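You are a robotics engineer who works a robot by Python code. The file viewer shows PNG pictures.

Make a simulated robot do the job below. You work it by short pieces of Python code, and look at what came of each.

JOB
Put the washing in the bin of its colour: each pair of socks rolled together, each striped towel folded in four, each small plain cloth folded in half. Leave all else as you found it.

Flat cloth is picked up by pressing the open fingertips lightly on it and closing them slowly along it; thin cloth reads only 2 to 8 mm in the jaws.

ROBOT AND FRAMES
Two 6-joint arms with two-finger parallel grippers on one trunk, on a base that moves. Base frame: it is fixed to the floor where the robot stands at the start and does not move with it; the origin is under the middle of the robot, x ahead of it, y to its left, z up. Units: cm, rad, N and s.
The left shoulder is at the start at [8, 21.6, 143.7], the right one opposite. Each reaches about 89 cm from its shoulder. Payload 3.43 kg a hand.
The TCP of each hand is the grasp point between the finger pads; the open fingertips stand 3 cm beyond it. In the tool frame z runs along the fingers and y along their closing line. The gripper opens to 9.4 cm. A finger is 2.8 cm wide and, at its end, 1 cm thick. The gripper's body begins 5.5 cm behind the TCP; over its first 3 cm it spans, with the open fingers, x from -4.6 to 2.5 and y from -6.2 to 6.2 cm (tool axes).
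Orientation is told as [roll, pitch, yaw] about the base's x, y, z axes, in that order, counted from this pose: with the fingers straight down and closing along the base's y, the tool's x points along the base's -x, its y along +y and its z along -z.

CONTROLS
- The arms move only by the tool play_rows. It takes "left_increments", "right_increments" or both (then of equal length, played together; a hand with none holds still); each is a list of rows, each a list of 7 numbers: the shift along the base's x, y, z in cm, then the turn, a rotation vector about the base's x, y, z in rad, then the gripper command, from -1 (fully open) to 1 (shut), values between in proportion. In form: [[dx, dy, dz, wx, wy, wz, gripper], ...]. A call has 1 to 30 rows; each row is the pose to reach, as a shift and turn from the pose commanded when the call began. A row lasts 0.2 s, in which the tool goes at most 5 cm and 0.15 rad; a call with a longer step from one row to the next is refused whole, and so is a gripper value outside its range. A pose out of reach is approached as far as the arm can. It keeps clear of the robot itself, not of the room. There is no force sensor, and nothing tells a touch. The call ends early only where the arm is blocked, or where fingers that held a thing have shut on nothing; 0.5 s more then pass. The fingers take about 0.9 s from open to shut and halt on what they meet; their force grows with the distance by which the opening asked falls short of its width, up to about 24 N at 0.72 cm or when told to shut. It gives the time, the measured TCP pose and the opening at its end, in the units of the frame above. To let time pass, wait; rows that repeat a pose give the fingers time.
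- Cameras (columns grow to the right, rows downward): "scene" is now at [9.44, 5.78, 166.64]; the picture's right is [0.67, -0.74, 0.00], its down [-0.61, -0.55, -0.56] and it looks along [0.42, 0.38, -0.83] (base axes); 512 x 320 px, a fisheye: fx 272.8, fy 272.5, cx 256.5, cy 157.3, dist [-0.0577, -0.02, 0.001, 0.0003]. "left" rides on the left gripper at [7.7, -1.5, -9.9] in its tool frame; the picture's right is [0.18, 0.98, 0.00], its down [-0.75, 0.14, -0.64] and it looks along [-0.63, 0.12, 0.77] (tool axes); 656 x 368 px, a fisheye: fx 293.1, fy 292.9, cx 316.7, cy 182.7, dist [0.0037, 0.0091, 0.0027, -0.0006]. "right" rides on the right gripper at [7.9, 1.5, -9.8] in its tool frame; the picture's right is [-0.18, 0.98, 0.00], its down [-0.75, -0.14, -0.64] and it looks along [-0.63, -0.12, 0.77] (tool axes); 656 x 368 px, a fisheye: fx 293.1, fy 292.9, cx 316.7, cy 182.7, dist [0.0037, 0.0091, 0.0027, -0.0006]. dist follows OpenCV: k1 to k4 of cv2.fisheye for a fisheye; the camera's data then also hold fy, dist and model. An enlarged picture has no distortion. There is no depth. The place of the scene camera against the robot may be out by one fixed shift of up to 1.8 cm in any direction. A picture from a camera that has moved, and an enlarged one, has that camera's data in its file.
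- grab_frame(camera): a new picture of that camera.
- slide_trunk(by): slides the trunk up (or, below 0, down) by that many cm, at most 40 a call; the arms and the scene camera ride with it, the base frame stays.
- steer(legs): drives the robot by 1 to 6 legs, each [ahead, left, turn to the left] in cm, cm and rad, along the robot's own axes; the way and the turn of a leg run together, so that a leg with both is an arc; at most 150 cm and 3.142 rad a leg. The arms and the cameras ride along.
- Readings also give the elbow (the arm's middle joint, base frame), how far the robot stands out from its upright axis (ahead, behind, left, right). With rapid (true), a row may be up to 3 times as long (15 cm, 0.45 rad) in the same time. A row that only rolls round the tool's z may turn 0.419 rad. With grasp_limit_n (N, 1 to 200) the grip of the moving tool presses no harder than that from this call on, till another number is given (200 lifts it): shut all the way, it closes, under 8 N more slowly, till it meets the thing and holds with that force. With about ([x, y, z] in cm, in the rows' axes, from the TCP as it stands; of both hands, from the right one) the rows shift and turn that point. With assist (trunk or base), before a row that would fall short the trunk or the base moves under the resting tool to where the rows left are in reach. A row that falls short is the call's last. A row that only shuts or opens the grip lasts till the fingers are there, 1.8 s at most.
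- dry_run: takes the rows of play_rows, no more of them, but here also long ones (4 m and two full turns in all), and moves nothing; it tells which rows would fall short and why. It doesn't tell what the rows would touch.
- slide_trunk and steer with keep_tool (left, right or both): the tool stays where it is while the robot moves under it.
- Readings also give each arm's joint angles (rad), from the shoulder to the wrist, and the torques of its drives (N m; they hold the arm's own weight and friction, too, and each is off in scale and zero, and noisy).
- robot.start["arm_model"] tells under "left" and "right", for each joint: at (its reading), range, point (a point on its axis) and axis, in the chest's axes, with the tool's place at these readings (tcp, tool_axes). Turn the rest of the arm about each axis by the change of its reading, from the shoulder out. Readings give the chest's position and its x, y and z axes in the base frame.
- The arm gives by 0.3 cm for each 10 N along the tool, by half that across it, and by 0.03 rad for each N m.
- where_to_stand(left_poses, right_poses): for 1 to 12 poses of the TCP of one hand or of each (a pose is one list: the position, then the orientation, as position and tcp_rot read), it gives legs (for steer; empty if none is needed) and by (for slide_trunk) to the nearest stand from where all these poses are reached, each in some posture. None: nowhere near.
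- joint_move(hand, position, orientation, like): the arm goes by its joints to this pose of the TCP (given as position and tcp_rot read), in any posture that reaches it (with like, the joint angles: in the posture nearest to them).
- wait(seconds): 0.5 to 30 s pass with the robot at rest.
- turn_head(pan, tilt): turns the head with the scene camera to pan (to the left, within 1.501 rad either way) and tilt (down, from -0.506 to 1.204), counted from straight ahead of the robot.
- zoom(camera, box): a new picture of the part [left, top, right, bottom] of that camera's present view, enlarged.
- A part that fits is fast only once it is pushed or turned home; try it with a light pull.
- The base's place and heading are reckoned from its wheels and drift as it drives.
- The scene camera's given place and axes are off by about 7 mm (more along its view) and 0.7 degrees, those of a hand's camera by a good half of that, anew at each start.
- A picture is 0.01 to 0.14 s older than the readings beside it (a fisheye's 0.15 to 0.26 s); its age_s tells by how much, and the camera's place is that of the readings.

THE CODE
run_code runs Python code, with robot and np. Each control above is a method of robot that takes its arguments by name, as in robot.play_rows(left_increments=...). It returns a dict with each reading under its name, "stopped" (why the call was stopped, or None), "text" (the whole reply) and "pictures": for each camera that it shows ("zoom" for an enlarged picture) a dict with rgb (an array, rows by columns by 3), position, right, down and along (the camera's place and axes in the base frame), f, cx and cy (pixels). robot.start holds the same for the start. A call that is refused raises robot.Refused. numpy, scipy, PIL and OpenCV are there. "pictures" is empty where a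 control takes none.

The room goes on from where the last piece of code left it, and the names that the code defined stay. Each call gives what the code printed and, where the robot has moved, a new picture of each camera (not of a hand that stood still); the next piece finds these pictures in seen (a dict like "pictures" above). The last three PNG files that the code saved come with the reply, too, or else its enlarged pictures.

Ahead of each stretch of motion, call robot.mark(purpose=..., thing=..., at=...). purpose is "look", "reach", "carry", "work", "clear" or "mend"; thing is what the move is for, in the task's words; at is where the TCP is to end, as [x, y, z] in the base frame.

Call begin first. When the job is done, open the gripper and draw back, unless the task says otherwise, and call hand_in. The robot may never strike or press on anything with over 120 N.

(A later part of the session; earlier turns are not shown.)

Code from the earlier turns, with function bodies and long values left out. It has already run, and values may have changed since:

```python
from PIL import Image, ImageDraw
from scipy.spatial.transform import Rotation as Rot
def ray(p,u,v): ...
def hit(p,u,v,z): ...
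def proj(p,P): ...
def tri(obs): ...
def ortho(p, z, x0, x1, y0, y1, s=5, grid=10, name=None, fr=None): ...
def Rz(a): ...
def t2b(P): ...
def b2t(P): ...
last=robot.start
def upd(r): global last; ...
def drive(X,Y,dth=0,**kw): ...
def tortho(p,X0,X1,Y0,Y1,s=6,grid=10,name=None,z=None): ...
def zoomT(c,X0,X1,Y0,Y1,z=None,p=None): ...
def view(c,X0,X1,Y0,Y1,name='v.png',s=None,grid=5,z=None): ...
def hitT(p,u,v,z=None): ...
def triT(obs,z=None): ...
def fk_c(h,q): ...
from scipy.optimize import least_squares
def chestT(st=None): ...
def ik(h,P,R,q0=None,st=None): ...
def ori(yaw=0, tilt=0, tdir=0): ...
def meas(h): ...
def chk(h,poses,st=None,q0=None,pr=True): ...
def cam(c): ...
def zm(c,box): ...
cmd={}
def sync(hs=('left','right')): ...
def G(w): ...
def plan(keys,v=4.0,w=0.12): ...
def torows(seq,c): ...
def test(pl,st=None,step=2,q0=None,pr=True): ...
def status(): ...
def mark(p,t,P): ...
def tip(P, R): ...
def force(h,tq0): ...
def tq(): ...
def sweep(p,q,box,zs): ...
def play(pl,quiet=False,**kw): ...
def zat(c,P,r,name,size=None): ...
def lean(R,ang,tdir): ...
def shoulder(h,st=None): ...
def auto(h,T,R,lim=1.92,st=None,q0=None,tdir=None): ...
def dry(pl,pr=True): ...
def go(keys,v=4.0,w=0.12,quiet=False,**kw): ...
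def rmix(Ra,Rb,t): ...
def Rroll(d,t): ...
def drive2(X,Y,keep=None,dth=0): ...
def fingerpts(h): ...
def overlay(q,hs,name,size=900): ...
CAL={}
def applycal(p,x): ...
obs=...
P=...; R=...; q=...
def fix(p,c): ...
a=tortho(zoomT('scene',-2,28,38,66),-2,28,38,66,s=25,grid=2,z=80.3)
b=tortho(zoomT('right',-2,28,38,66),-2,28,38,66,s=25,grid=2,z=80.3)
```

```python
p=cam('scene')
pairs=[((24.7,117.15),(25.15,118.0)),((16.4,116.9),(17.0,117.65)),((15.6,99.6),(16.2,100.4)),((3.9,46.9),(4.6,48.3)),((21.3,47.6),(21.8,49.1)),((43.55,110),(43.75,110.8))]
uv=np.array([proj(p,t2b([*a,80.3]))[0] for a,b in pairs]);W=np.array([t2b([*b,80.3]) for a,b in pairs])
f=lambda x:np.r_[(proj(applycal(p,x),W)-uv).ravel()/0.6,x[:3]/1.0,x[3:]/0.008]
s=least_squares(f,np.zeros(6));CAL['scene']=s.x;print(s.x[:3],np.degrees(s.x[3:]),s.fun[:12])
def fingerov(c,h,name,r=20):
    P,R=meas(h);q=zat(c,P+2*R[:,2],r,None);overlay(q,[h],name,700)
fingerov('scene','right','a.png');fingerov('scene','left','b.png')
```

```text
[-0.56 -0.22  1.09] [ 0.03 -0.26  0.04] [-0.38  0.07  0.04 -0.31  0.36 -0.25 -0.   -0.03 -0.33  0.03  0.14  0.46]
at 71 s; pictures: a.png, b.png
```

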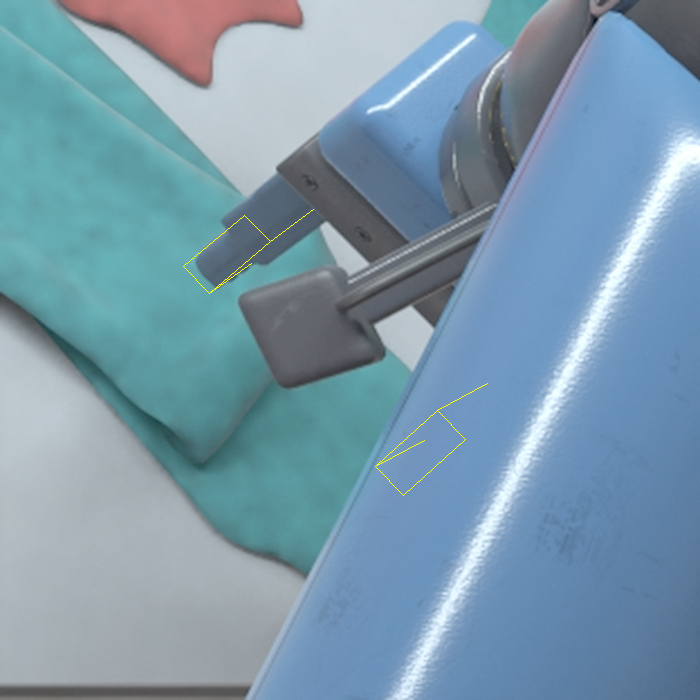

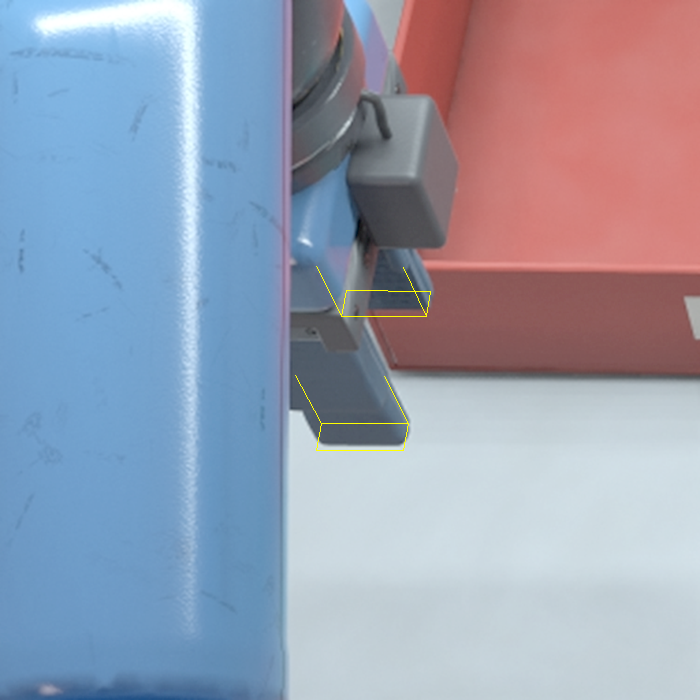

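```python
def U(d): return np.array([np.cos(np.radians(d)),np.sin(np.radians(d)),0.])
def Z(z): return np.array([0,0,z],float)
def held(F,R,w,d,side=1):
    """TCP so that the inner tip edge of the front (side=1) or rear (side=-1) finger is at F"""
    y=R[:,1]*np.sign(R[:,1]@U(d));return np.array(F,float)-side*y*w/2-3*R[:,2]
O=np.array([3.6,42.4,0]);d=35.5
R=Rroll(d,0);F=O+5.7*U(d)
mark('reach','teal socks',F+Z(83.1))
go([{'right':(held(F+Z(82.5),R,4,d),R,4),'n':3},{'right':(held(F+Z(80.12),R,4,d),R,4),'n':3},{'n':1},
    {'right':(held(F-0.2*U(d)+Z(80.12),R,0.4,d),R,0),'n':6},{'n':2}])
Image.fromarray(zm('right',[170,20,470,220])['rgb']).save('a.png')
```

```text
left at [ 33.98 113.23  98.05] err [-0.04  0.    0.02] rot err 0.000 w 4.04 tq [0.49, 15.72, 7.24, 0.01, 0.06, -0.05]
right at [ 7.89 45.4  83.37] err [-0.02 -0.08  0.25] rot err 0.005 w 0.34 tq [-0.56, 5.1, 6.69, 0.2, 0.0, -0.04]
chest [-25.1   87.18 143.77] clock 74.4
at 74 s; pictures: scene, right, a.png
```

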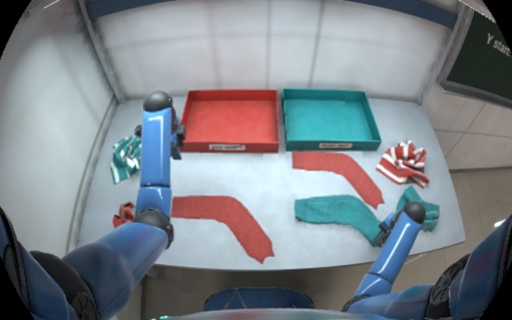

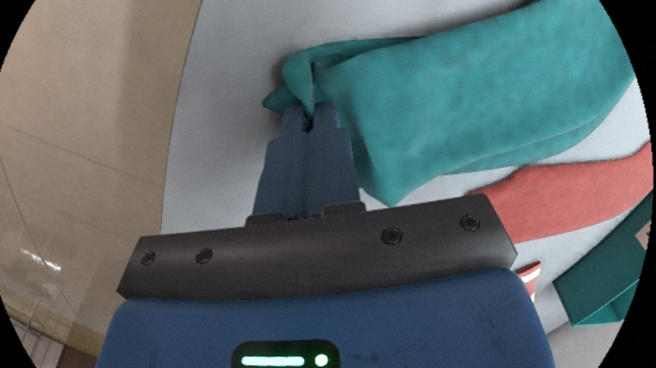

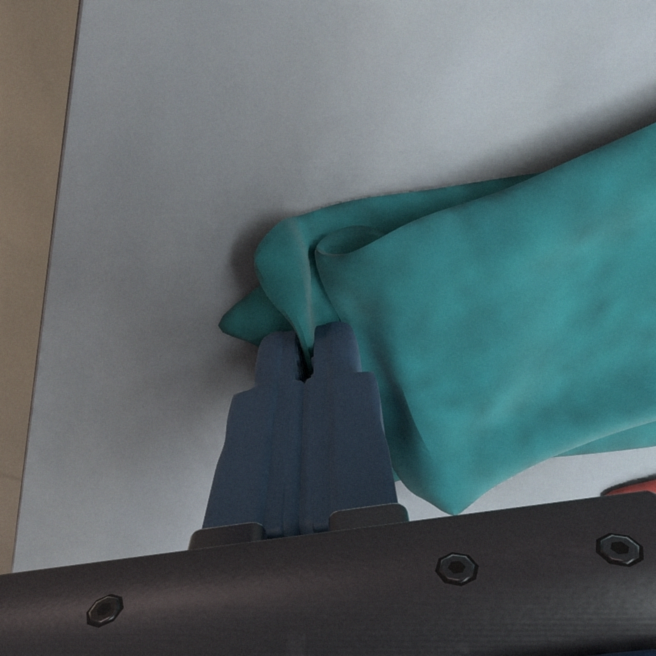

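```python
def arc(h,T0,T1,d0,d1,t0,t1,H,n=8,w=None):
    keys=[]
    for i in range(1,n+1):
        u=i/n;a=np.pi*u
        T=T0+(T1-T0)*(1-np.cos(a))/2*np.array([1,1,0])+Z((T1[2]-T0[2])*u+H*np.sin(a))
        R=Rroll(d0+(d1-d0)*u,t0+(t1-t0)*u)
        keys.append({h:(tip(T,R),R,w)})
    return keys
def tipof(h): return cmd[h][0]+3*cmd[h][1][:,2]
T0=tipof('right');T1=O+14.0*U(d)+Z(82.8)
mark('work','teal socks',T1)
go(arc('right',T0,T1,d,d,0,40,3.8),v=2.5)
Image.fromarray(zm('right',[120,0,480,240])['rgb']).save('a.png')
zat('scene',T1,28,'b.png',800)
```

```text
left at [ 34.08 113.21  97.98] err [ 0.07 -0.02 -0.05] rot err 0.002 w 4.04 tq [0.51, 16.17, 7.02, 0.03, 0.03, -0.06]
right at [16.61 51.65 85.03] err [ 0.04 -0.   -0.07] rot err 0.004 w 0.34 tq [0.62, 13.03, 8.13, -0.68, -0.68, -0.06]
chest [-24.94  87.16 143.77] clock 76.5
at 77 s; pictures: scene, right, a.png, b.png
```

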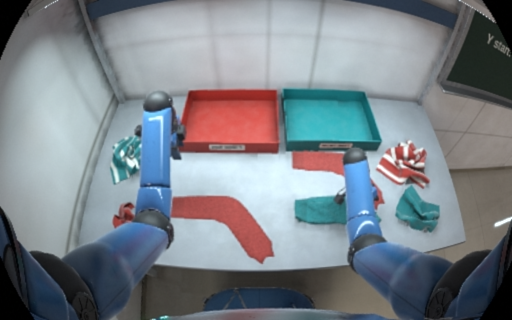

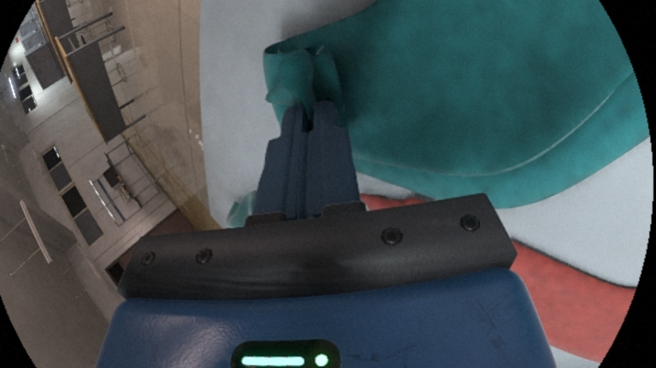

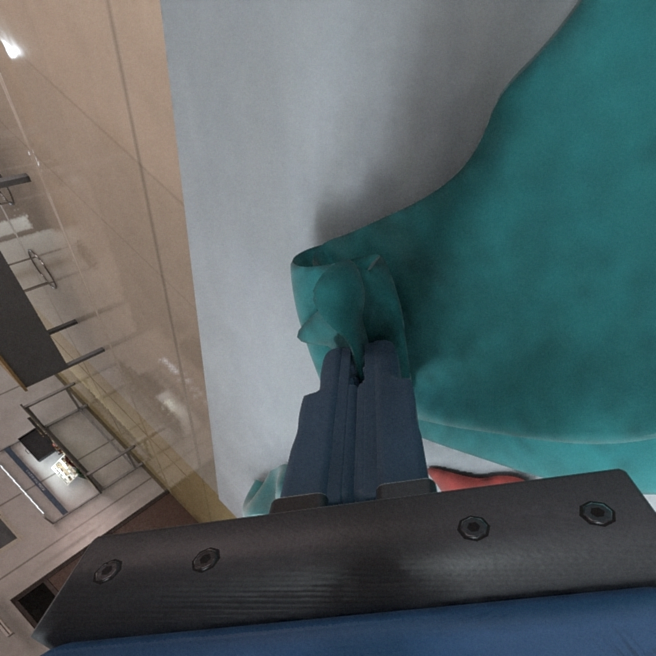

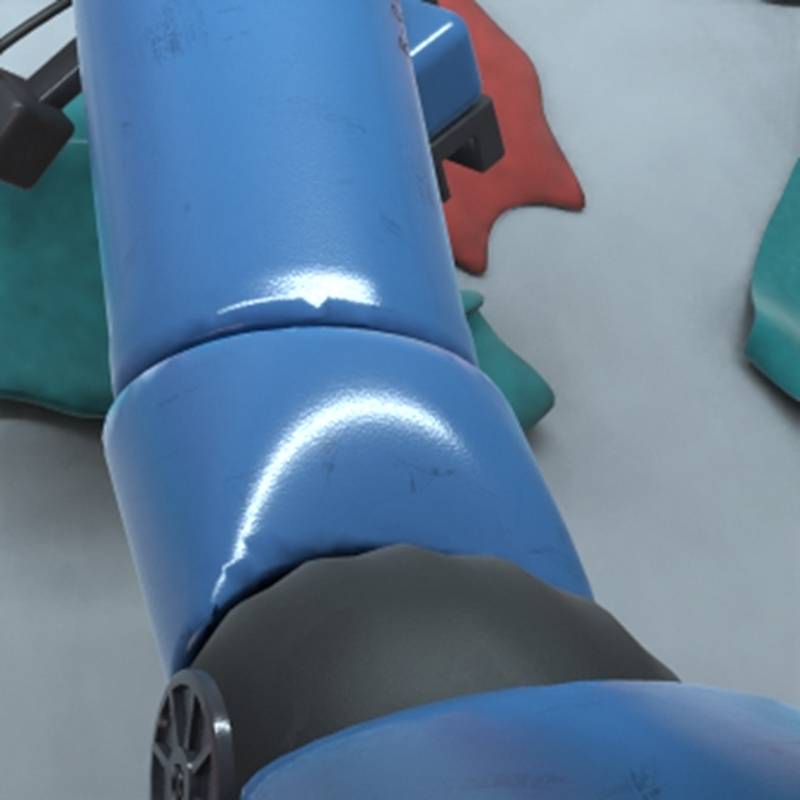

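```python
def release(h,w,back=3.0):
    P,R=cmd[h];y=R[:,1]*np.sign(R[2,1])   # toward the upper finger
    P1=P+y*(w-0.5)/2*0.6
    return [{h:(P1,R,w),'n':3},{'n':1},{h:(P1-back*R[:,2]+Z(0.3),R,w),'n':2}]
mark('reach','teal socks',O+12*U(d)+Z(89))
R=Rroll(d,0)
go(release('right',2.5)+[{'right':(tip(O+13*U(d)+Z(87),R),R,5)}])
q=view('right',2,30,38,66,'b.png',grid=2,z=81)
zat('scene',O+12*U(d)+Z(81),24,'a.png',800)
Image.fromarray(zm('right',[170,20,470,220])['rgb']).save('c.png')
```

```text
left at [ 34.03 113.23  98.03] err [ 0.01 -0.    0.  ] rot err 0.001 w 4.04 tq [0.3, 15.51, 7.3, -0.01, 0.07, -0.05]
right at [14.2  49.96 89.97] err [ 0.01  0.01 -0.03] rot err 0.003 w 5.02 tq [-0.39, 9.02, 8.64, -0.2, -0.22, -0.02]
chest [-25.02  87.15 143.77] clock 79.5
at 79 s; pictures: scene, right, b.png, a.png, c.png
```

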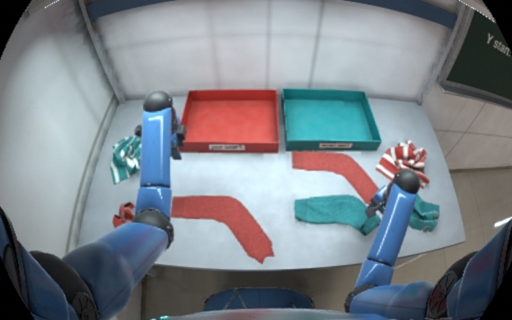

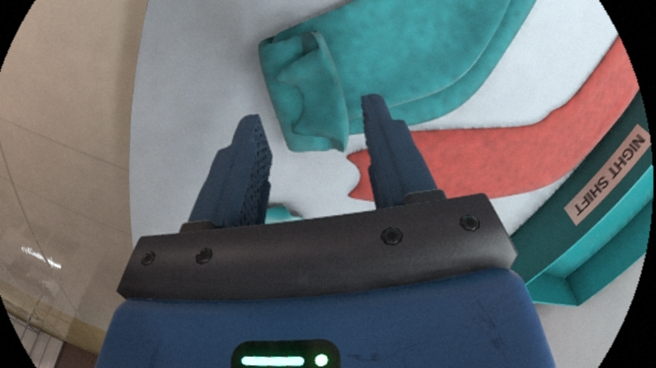

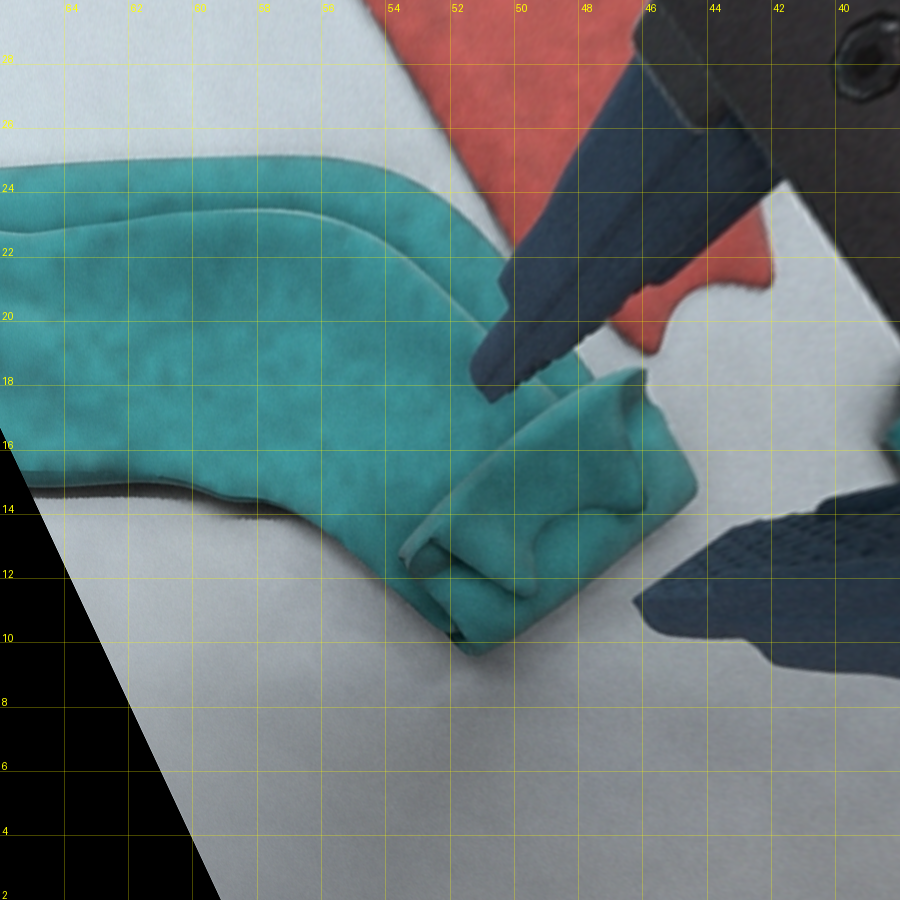

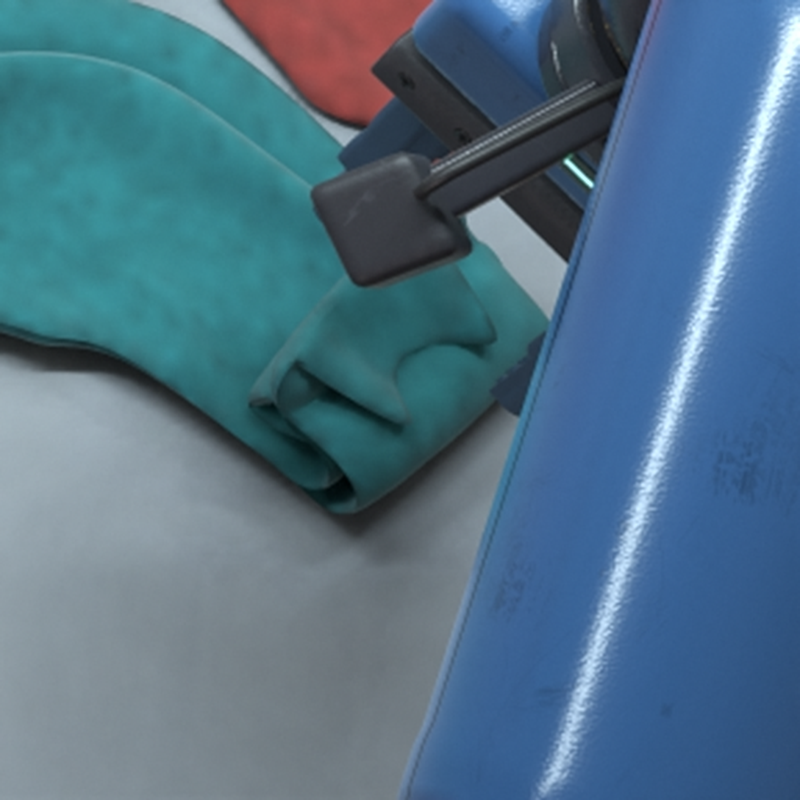

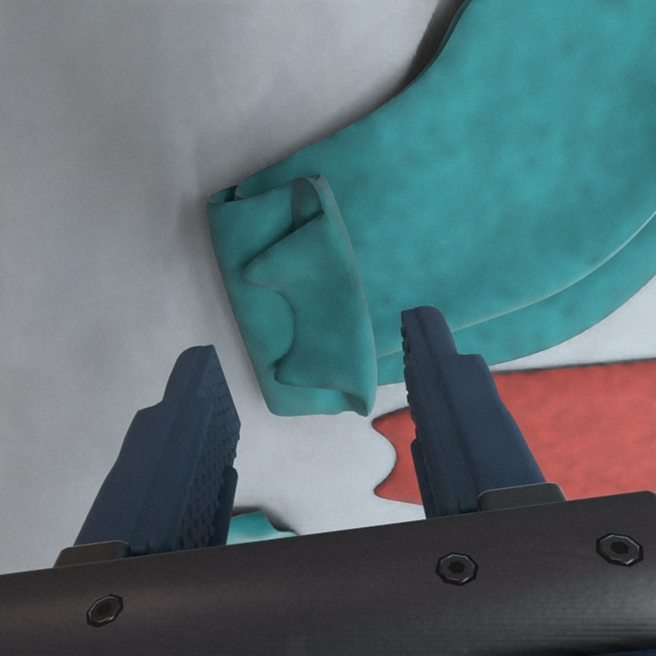

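```python
def grasp_keys(h,F,d,w0,t0,t1,w1,dz=-0.25,up=3.0):
    Ra=Rroll(d,t0);Rb=Rroll(d,t1);F=np.array(F,float)
    keys=[{h:(held(F+Z(up),Ra,w0,d),Ra,w0),'n':2},{h:(held(F,Ra,w0,d),Ra,w0),'n':3}]
    for u in (0.33,0.66,1):
        R=rmix(Ra,Rb,u);w=w0+(w1-w0)*u
        keys.append({h:(held(F+Z(dz*u),R,w,d),R,w-0.5*u),'n':2})
    keys+=[{h:(None,None,0),'n':1},{'n':2}]
    return keys
F=O+13.2*U(d)+Z(81.35)+0.2*U(d+90)
mark('reach','teal socks',F+Z(3))
go(grasp_keys('right',F,d,4.0,-16,-26,1.3))
Image.fromarray(zm('right',[170,20,470,220])['rgb']).save('c.png')
zat('scene',F,24,'a.png',800)
```

```text
left at [ 33.98 113.24  98.05] err [-0.04  0.01  0.02] rot err 0.001 w 4.04 tq [0.48, 15.89, 7.2, 0.0, 0.06, -0.05]
right at [12.69 49.1  83.78] err [ 0.01 -0.03  0.27] rot err 0.004 w 0.99 tq [-0.34, 4.92, 6.42, 0.12, -0.01, -0.05]
chest [-25.1   87.19 143.77] clock 82.5
at 83 s; pictures: scene, right, c.png, a.png
```

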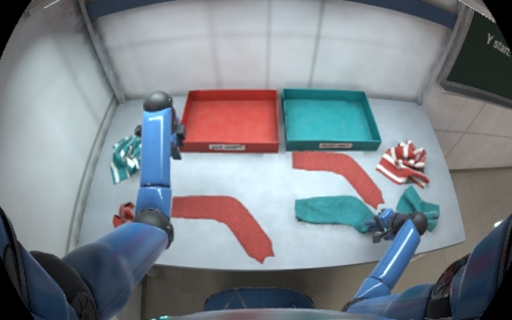

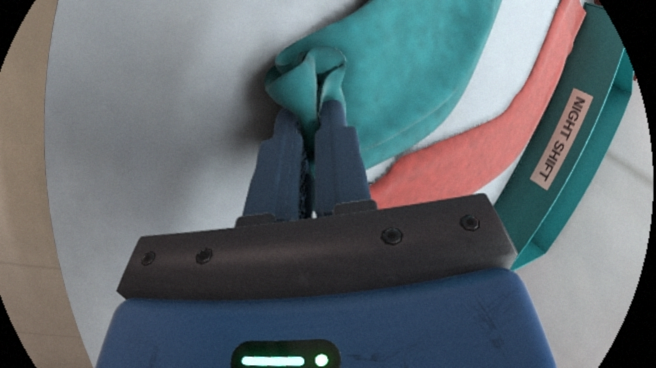

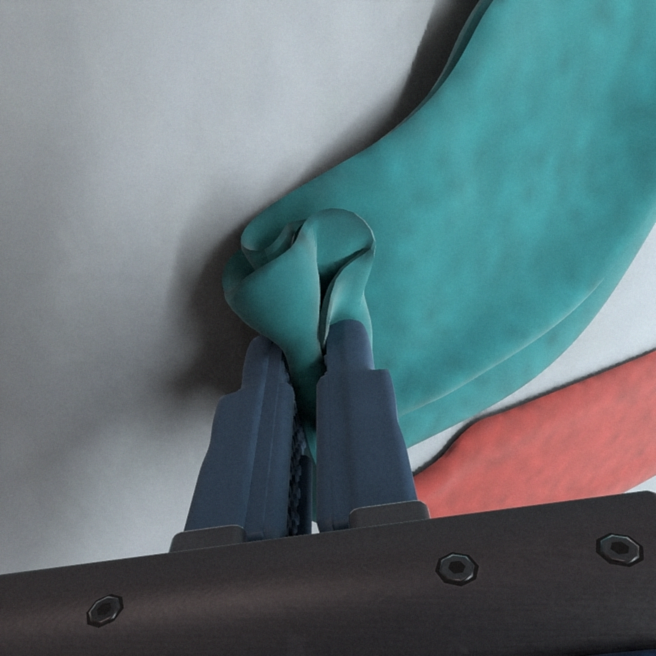

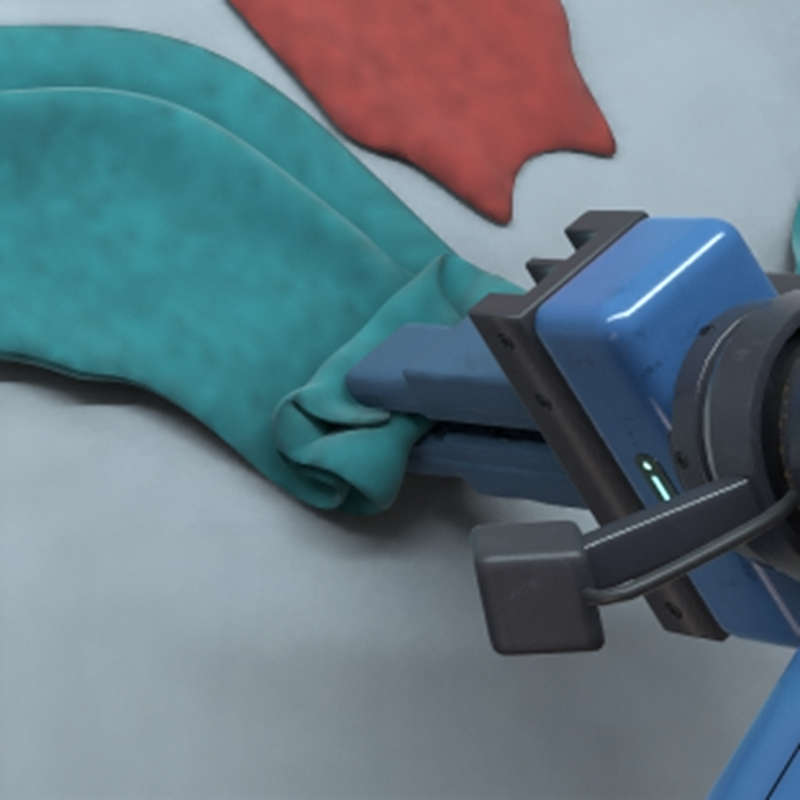

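```python
T0=tipof('right');T1=O+17.6*U(d)+Z(82.5)+0.5*U(d+90)
mark('work','teal socks',T1)
go(arc('right',T0,T1,d,d+5,-26,45,2.2),v=2.5,w=0.13)
Image.fromarray(zm('right',[120,0,480,240])['rgb']).save('c.png')
R=Rroll(d+10,-10)
go(release('right',3.0)+[{'right':(tip(O+17*U(d)+Z(87),R),R,5)}],w=0.14)
q=view('right',6,34,42,70,'b.png',grid=2,z=81)
zat('scene',O+17*U(d)+Z(81),24,'a.png',800)
```

```text
left at [ 34.02 113.21  98.03] err [ 0.   -0.02  0.  ] rot err 0.002 w 4.04 tq [0.54, 16.08, 7.0, 0.03, 0.05, -0.04]
right at [19.27 54.36 84.6 ] err [ 0.01 -0.04 -0.02] rot err 0.005 w 0.88 tq [0.29, 14.54, 7.36, -0.74, -1.05, -0.11]
chest [-25.03  87.15 143.77] clock 85.4
left at [ 34.01 113.22  98.04] err [-0.   -0.01  0.01] rot err 0.002 w 4.04 tq [0.37, 15.39, 7.3, -0.01, 0.1, -0.06]
right at [17.07 51.87 89.98] err [-0.   -0.04  0.03] rot err 0.005 w 4.98 tq [-0.4, 9.46, 8.71, 0.04, -0.13, -0.02]
chest [-25.04  87.15 143.77] clock 89.2
at 89 s; pictures: scene, right, c.png, b.png, a.png
```

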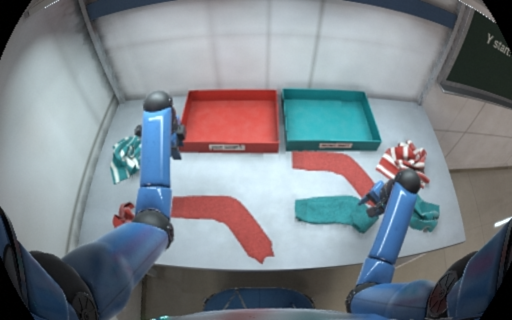

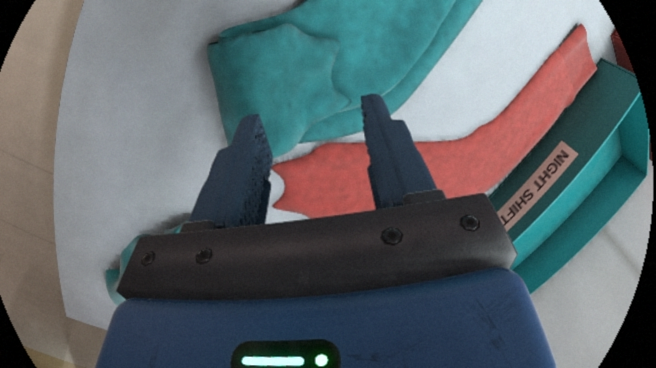

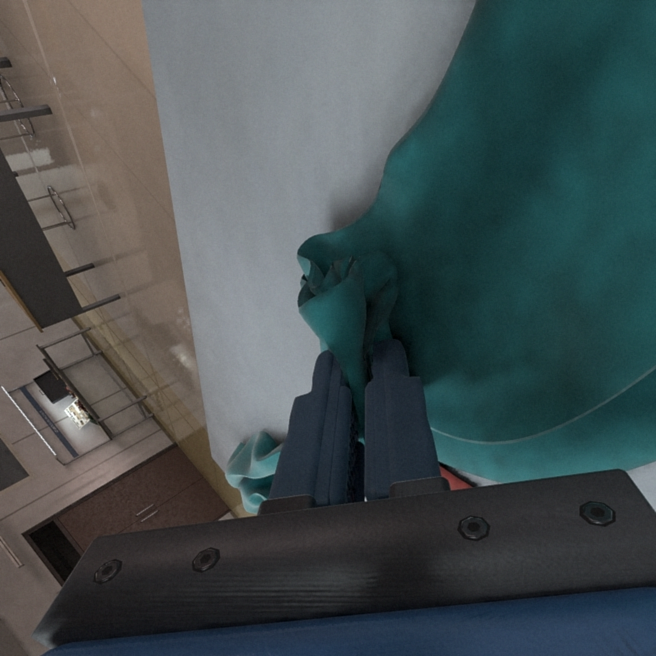

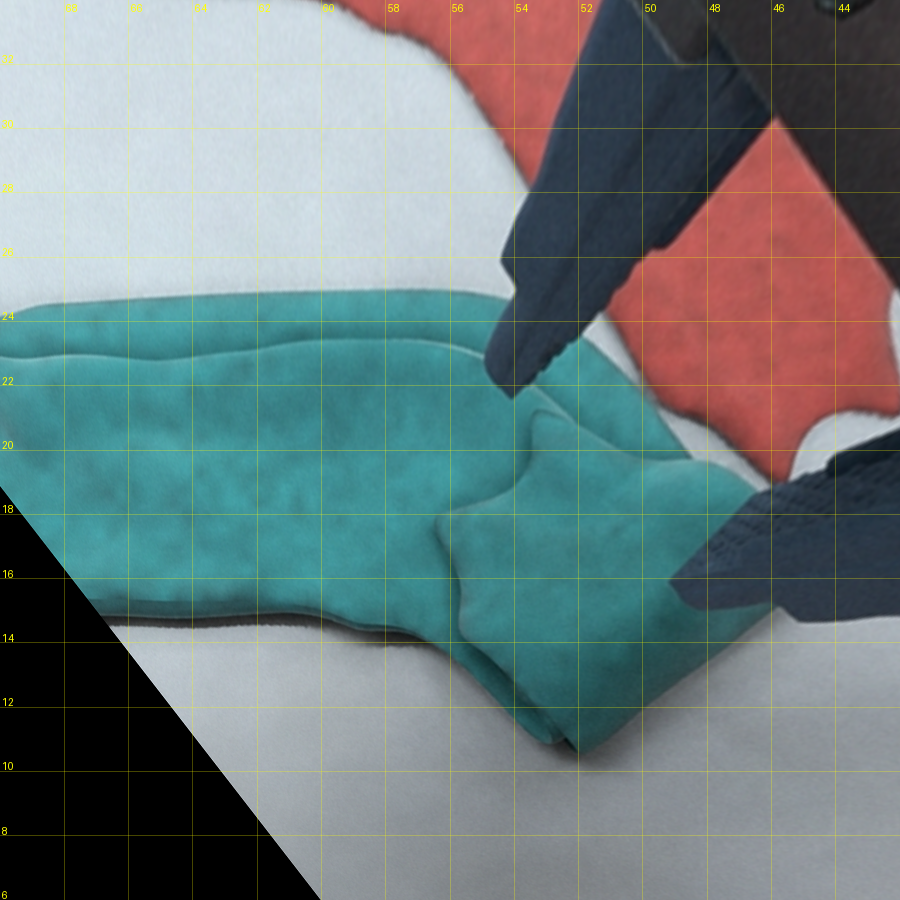

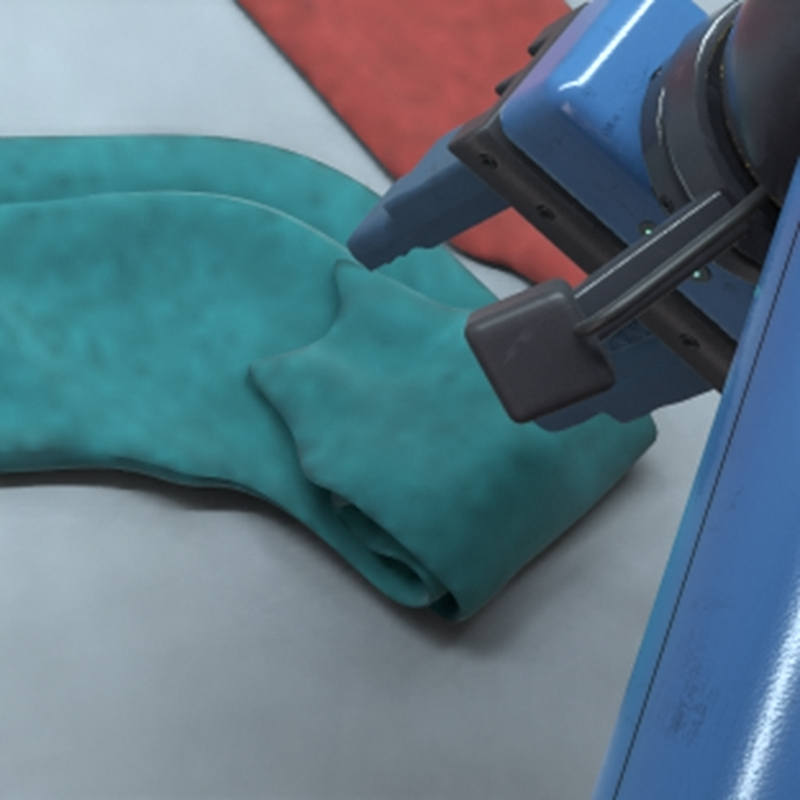

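```python
d=38
F=np.array([15.0,50.9,81.3])
mark('reach','teal socks',F+Z(3))
go(grasp_keys('right',F,d,4.4,-14,-26,1.3))
zat('scene',F,24,'a.png',800)
T0=tipof('right');T1=np.array([20.5,57.2,82.4])
mark('work','teal socks',T1)
go(arc('right',T0,T1,d,60,-26,48,3.6),v=2.5,w=0.13)
Image.fromarray(zm('right',[120,0,480,240])['rgb']).save('c.png')
zat('scene',T1,28,'b.png',800)
```

```text
left at [ 33.99 113.25  98.04] err [-0.03  0.02  0.01] rot err 0.001 w 4.04 tq [0.43, 15.81, 7.26, 0.01, 0.05, -0.05]
right at [13.55 49.72 83.65] err [ 0.05 -0.01  0.19] rot err 0.004 w 0.84 tq [0.14, 6.46, 7.43, 0.05, 0.26, -0.03]
chest [-25.08  87.2  143.77] clock 92.6
left at [ 34.08 113.26  97.97] err [ 0.06  0.03 -0.06] rot err 0.001 w 4.04 tq [0.62, 16.03, 7.05, 0.07, 0.04, -0.06]
right at [21.66 59.19 84.46] err [0.05 0.06 0.05] rot err 0.004 w 0.79 tq [0.54, 14.13, 7.15, -0.79, -0.83, -0.14]
chest [-24.94  87.22 143.77] clock 95.7
at 97 s; pictures: scene, right, a.png, c.png, b.png
```

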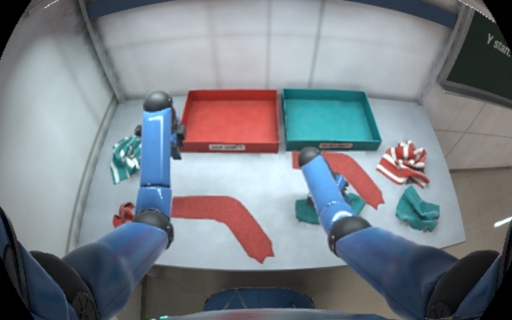

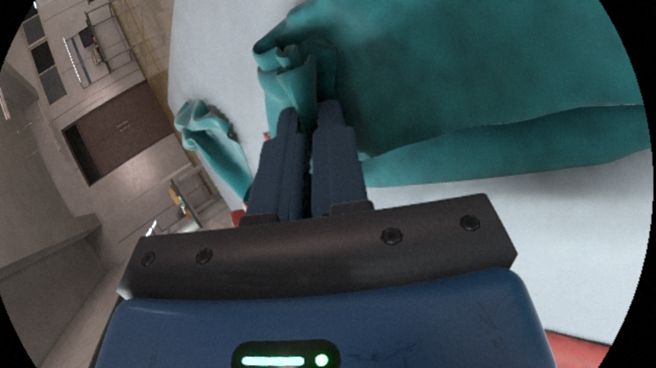

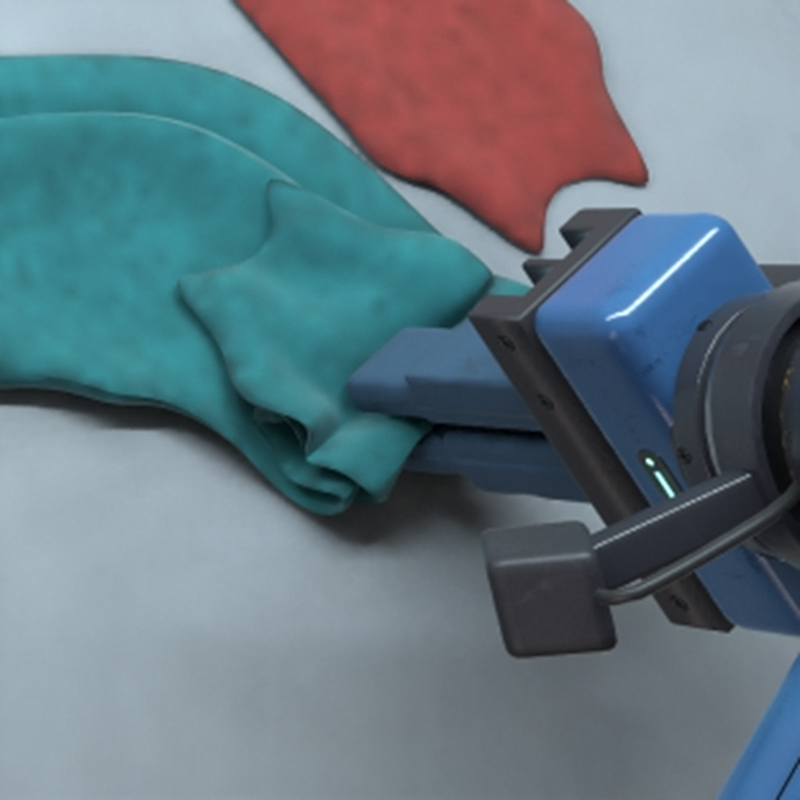

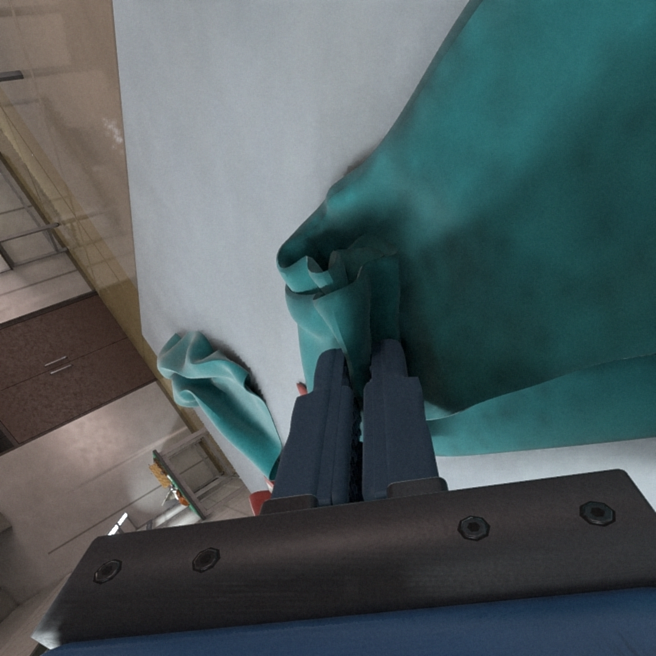

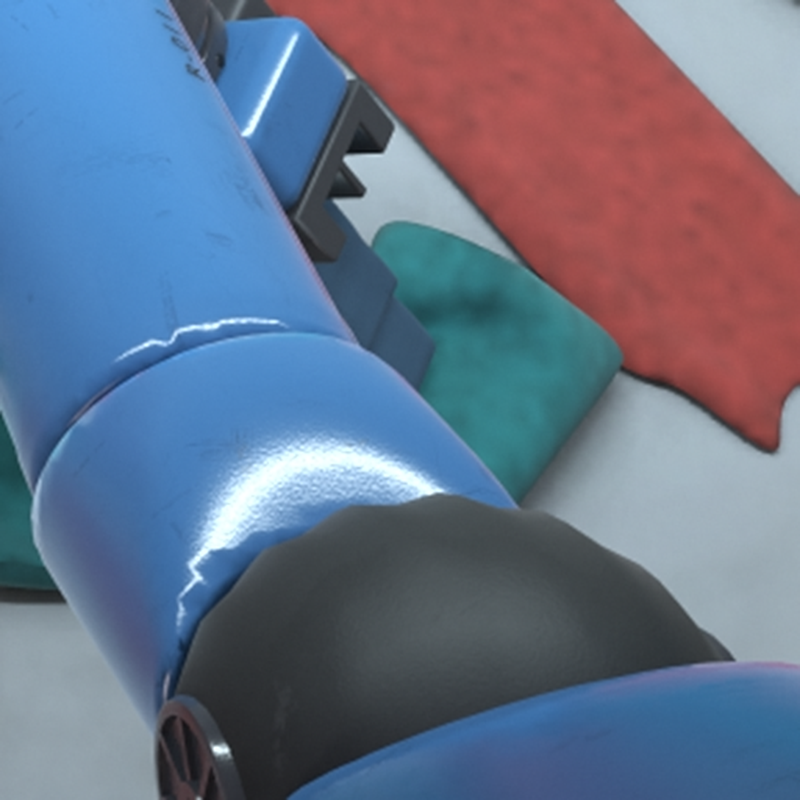

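```python
R=Rroll(62,-8)
mark('reach','teal socks',[19,55,90])
go(release('right',2.8)+[{'right':(tip([19,55.5,87.5],R),R,5)}],w=0.14)
q=view('right',6,34,44,78,'b.png',grid=2,z=81)
zat('scene',[19,56,81],24,'a.png',800)
```

```text
left at [ 34.02 113.21  98.03] err [ 0.   -0.02  0.  ] rot err 0.002 w 4.04 tq [0.34, 15.45, 7.23, -0.03, 0.06, -0.05]
right at [18.83 55.11 90.47] err [ 0.03 -0.02 -0.  ] rot err 0.004 w 5.05 tq [-0.32, 10.13, 8.62, 0.02, -0.1, -0.01]
chest [-25.03  87.14 143.77] clock 100.1
at 100 s; pictures: scene, right, b.png, a.png
```

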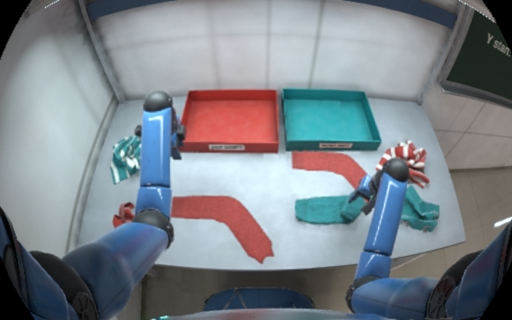

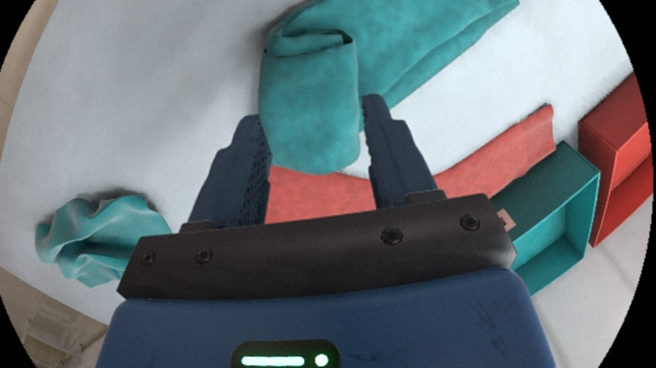

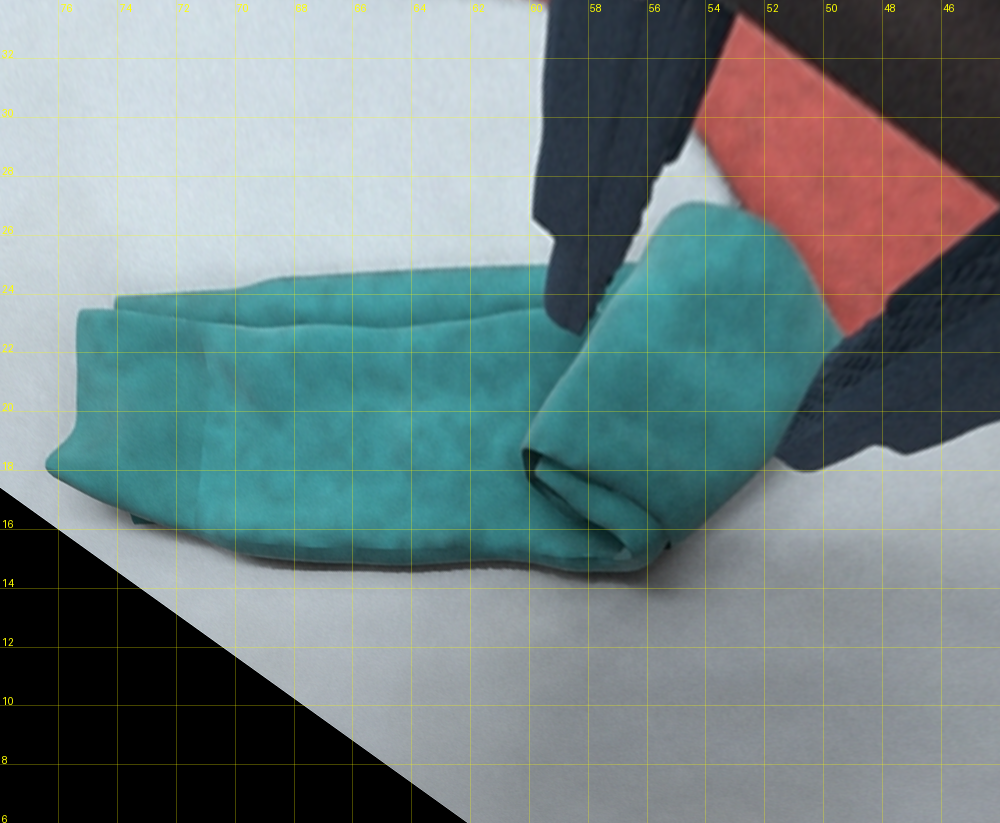

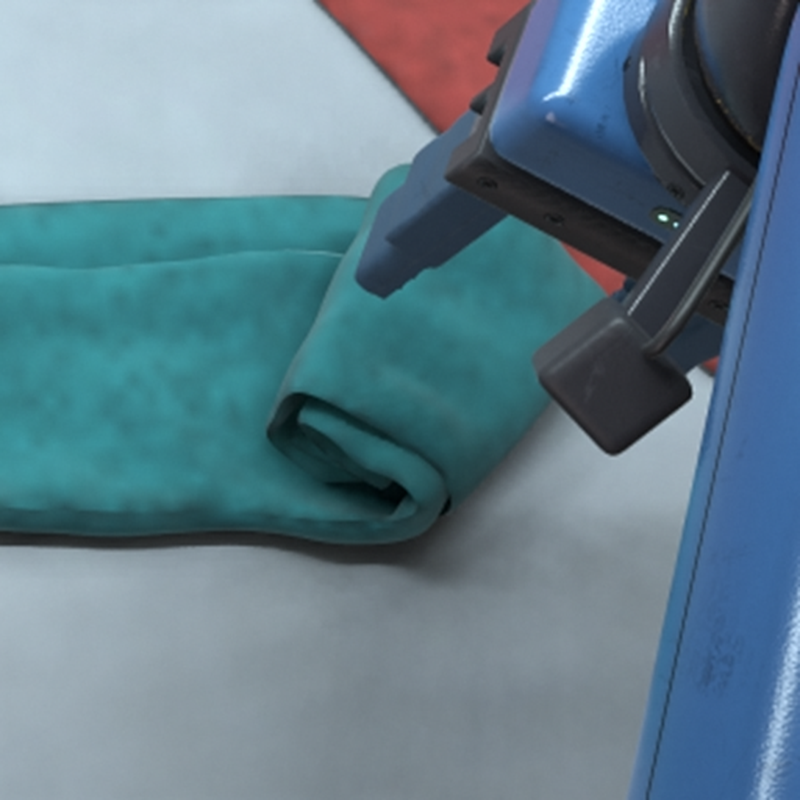

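```python
d=56
F=np.array([20.7,55.4,81.65])
mark('reach','teal socks',F+Z(3))
go(grasp_keys('right',F,d,4.8,-17,-28,1.5,up=3.5))
zat('scene',F,24,'a.png',800)
T0=tipof('right');T1=np.array([20.0,64.3,82.5])
mark('work','teal socks',T1)
go(arc('right',T0,T1,d,90,-28,48,3.8),v=2.5,w=0.13)
R=Rroll(90,-10)
mark('reach','teal socks',[19,62,91])
go(release('right',3.0)+[{'right':(tip([19.5,62,88],R),R,5.2)}],w=0.14)
q=view('right',6,34,48,82,'b.png',grid=2,z=82)
zat('scene',[19,64,81],24,'c.png',800)
```

```text
left at [ 33.99 113.23  98.04] err [-0.03 -0.    0.01] rot err 0.001 w 4.04 tq [0.52, 15.81, 7.27, 0.01, 0.06, -0.04]
right at [19.58 53.61 83.88] err [ 0.04 -0.07  0.18] rot err 0.008 w 1.02 tq [-0.2, 6.88, 6.22, -0.01, -0.33, -0.04]
chest [-25.08  87.18 143.76] clock 103.4
left at [ 34.03 113.25  98.01] err [ 0.01  0.02 -0.02] rot err 0.001 w 4.04 tq [0.61, 15.72, 7.01, 0.06, 0.11, -0.08]
right at [20.11 66.6  84.58] err [0.11 0.07 0.07] rot err 0.008 w 0.8 tq [0.58, 10.51, 7.79, -0.85, -0.55, -0.14]
chest [-25.01  87.2  143.77] clock 106.3
left at [ 34.03 113.15  98.04] err [ 0.01 -0.08  0.01] rot err 0.002 w 4.04 tq [0.31, 15.9, 7.18, -0.08, 0.06, -0.02]
right at [19.54 61.38 90.99] err [ 0.04 -0.1   0.04] rot err 0.005 w 5.2 tq [-0.32, 9.41, 9.36, 0.07, -0.08, -0.03]
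chest [-25.01  87.07 143.77] clock 109.8
at 110 s; pictures: scene, right, a.png, b.png, c.png
```

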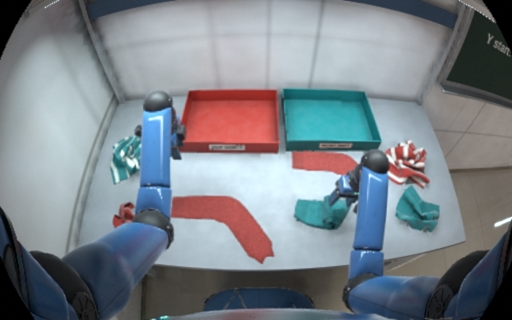

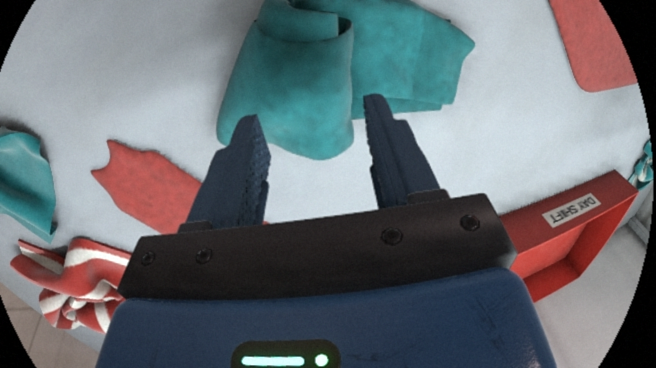

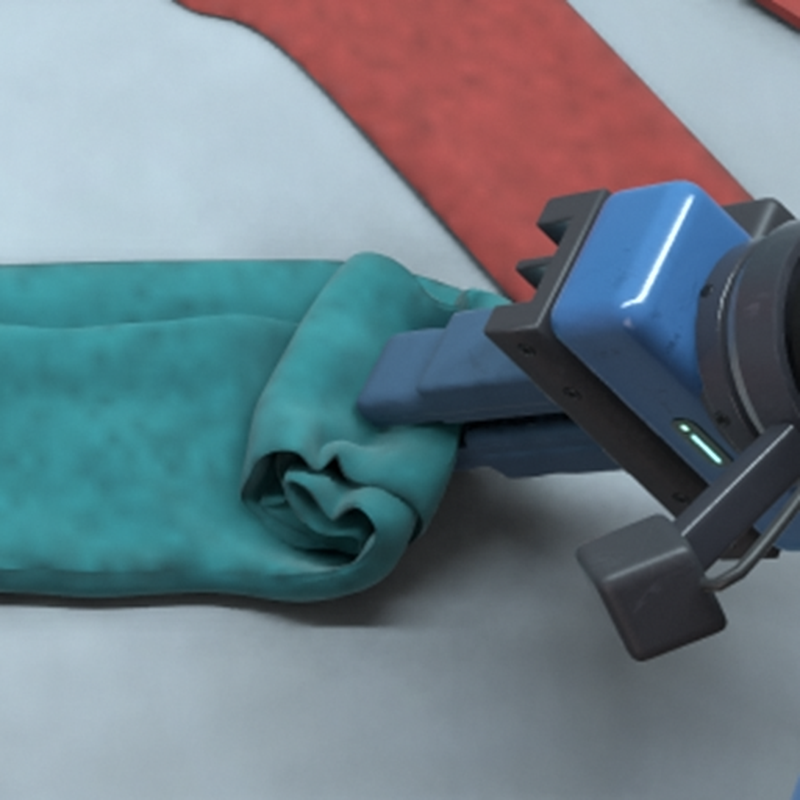

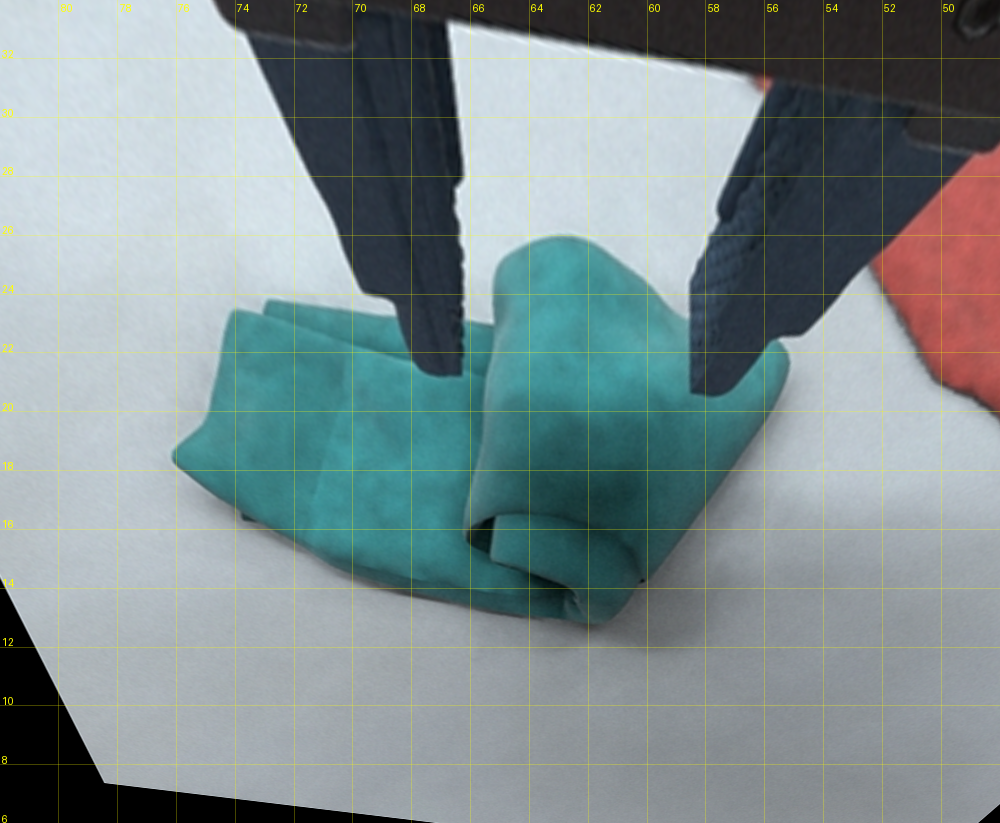

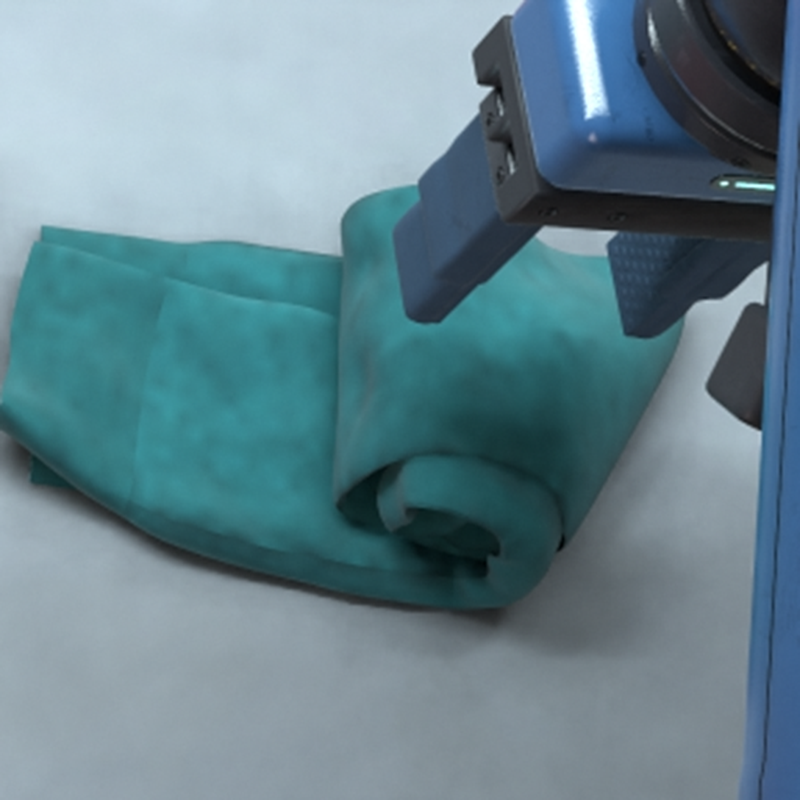

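```python
d=70
F=np.array([19.0,62.0,81.7])
mark('reach','teal socks',F+Z(3))
go(grasp_keys('right',F,d,5.4,-15,-28,1.5,up=4.0))
zat('scene',F,24,'a.png',800)
T0=tipof('right');T1=np.array([19.2,73.0,82.6])
mark('work','teal socks',T1)
go(arc('right',T0,T1,d,92,-28,48,4.2),v=2.5,w=0.13)
R=Rroll(88,-5)
mark('reach','teal socks',[19,70,91])
go(release('right',3.0)+[{'right':(tip([19.0,70,88.5],R),R,7)}],w=0.14)
q=view('right',6,34,54,88,'b.png',grid=2,z=82)
zat('scene',[19,70,81],24,'c.png',800)
```

```text
left at [ 34.01 113.22  98.03] err [-0.   -0.01  0.  ] rot err 0.002 w 4.04 tq [0.37, 15.67, 7.06, 0.01, 0.07, -0.05]
right at [18.33 59.98 83.83] err [ 0.04 -0.08  0.08] rot err 0.004 w 0.91 tq [-0.13, 7.79, 7.59, 0.27, -0.26, -0.04]
chest [-25.05  87.16 143.77] clock 113.5
left at [ 34.05 113.27  98.  ] err [ 0.03  0.04 -0.03] rot err 0.001 w 4.04 tq [0.58, 15.74, 7.02, 0.1, 0.09, -0.07]
right at [19.17 75.35 84.59] err [ 0.05  0.12 -0.02] rot err 0.005 w 0.85 tq [0.76, 12.29, 7.61, -0.94, -0.57, -0.13]
chest [-24.99  87.24 143.77] clock 116.6
left at [ 34.02 113.2   98.03] err [ 0.   -0.03  0.  ] rot err 0.002 w 4.04 tq [0.47, 15.79, 7.25, 0.0, 0.06, -0.05]
right at [18.99 69.76 91.53] err [-0.    0.02  0.04] rot err 0.004 w 7.05 tq [-0.46, 9.61, 8.65, 0.02, 0.03, -0.01]
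chest [-25.04  87.14 143.77] clock 120.6
at 121 s; pictures: scene, right, a.png, b.png, c.png
```

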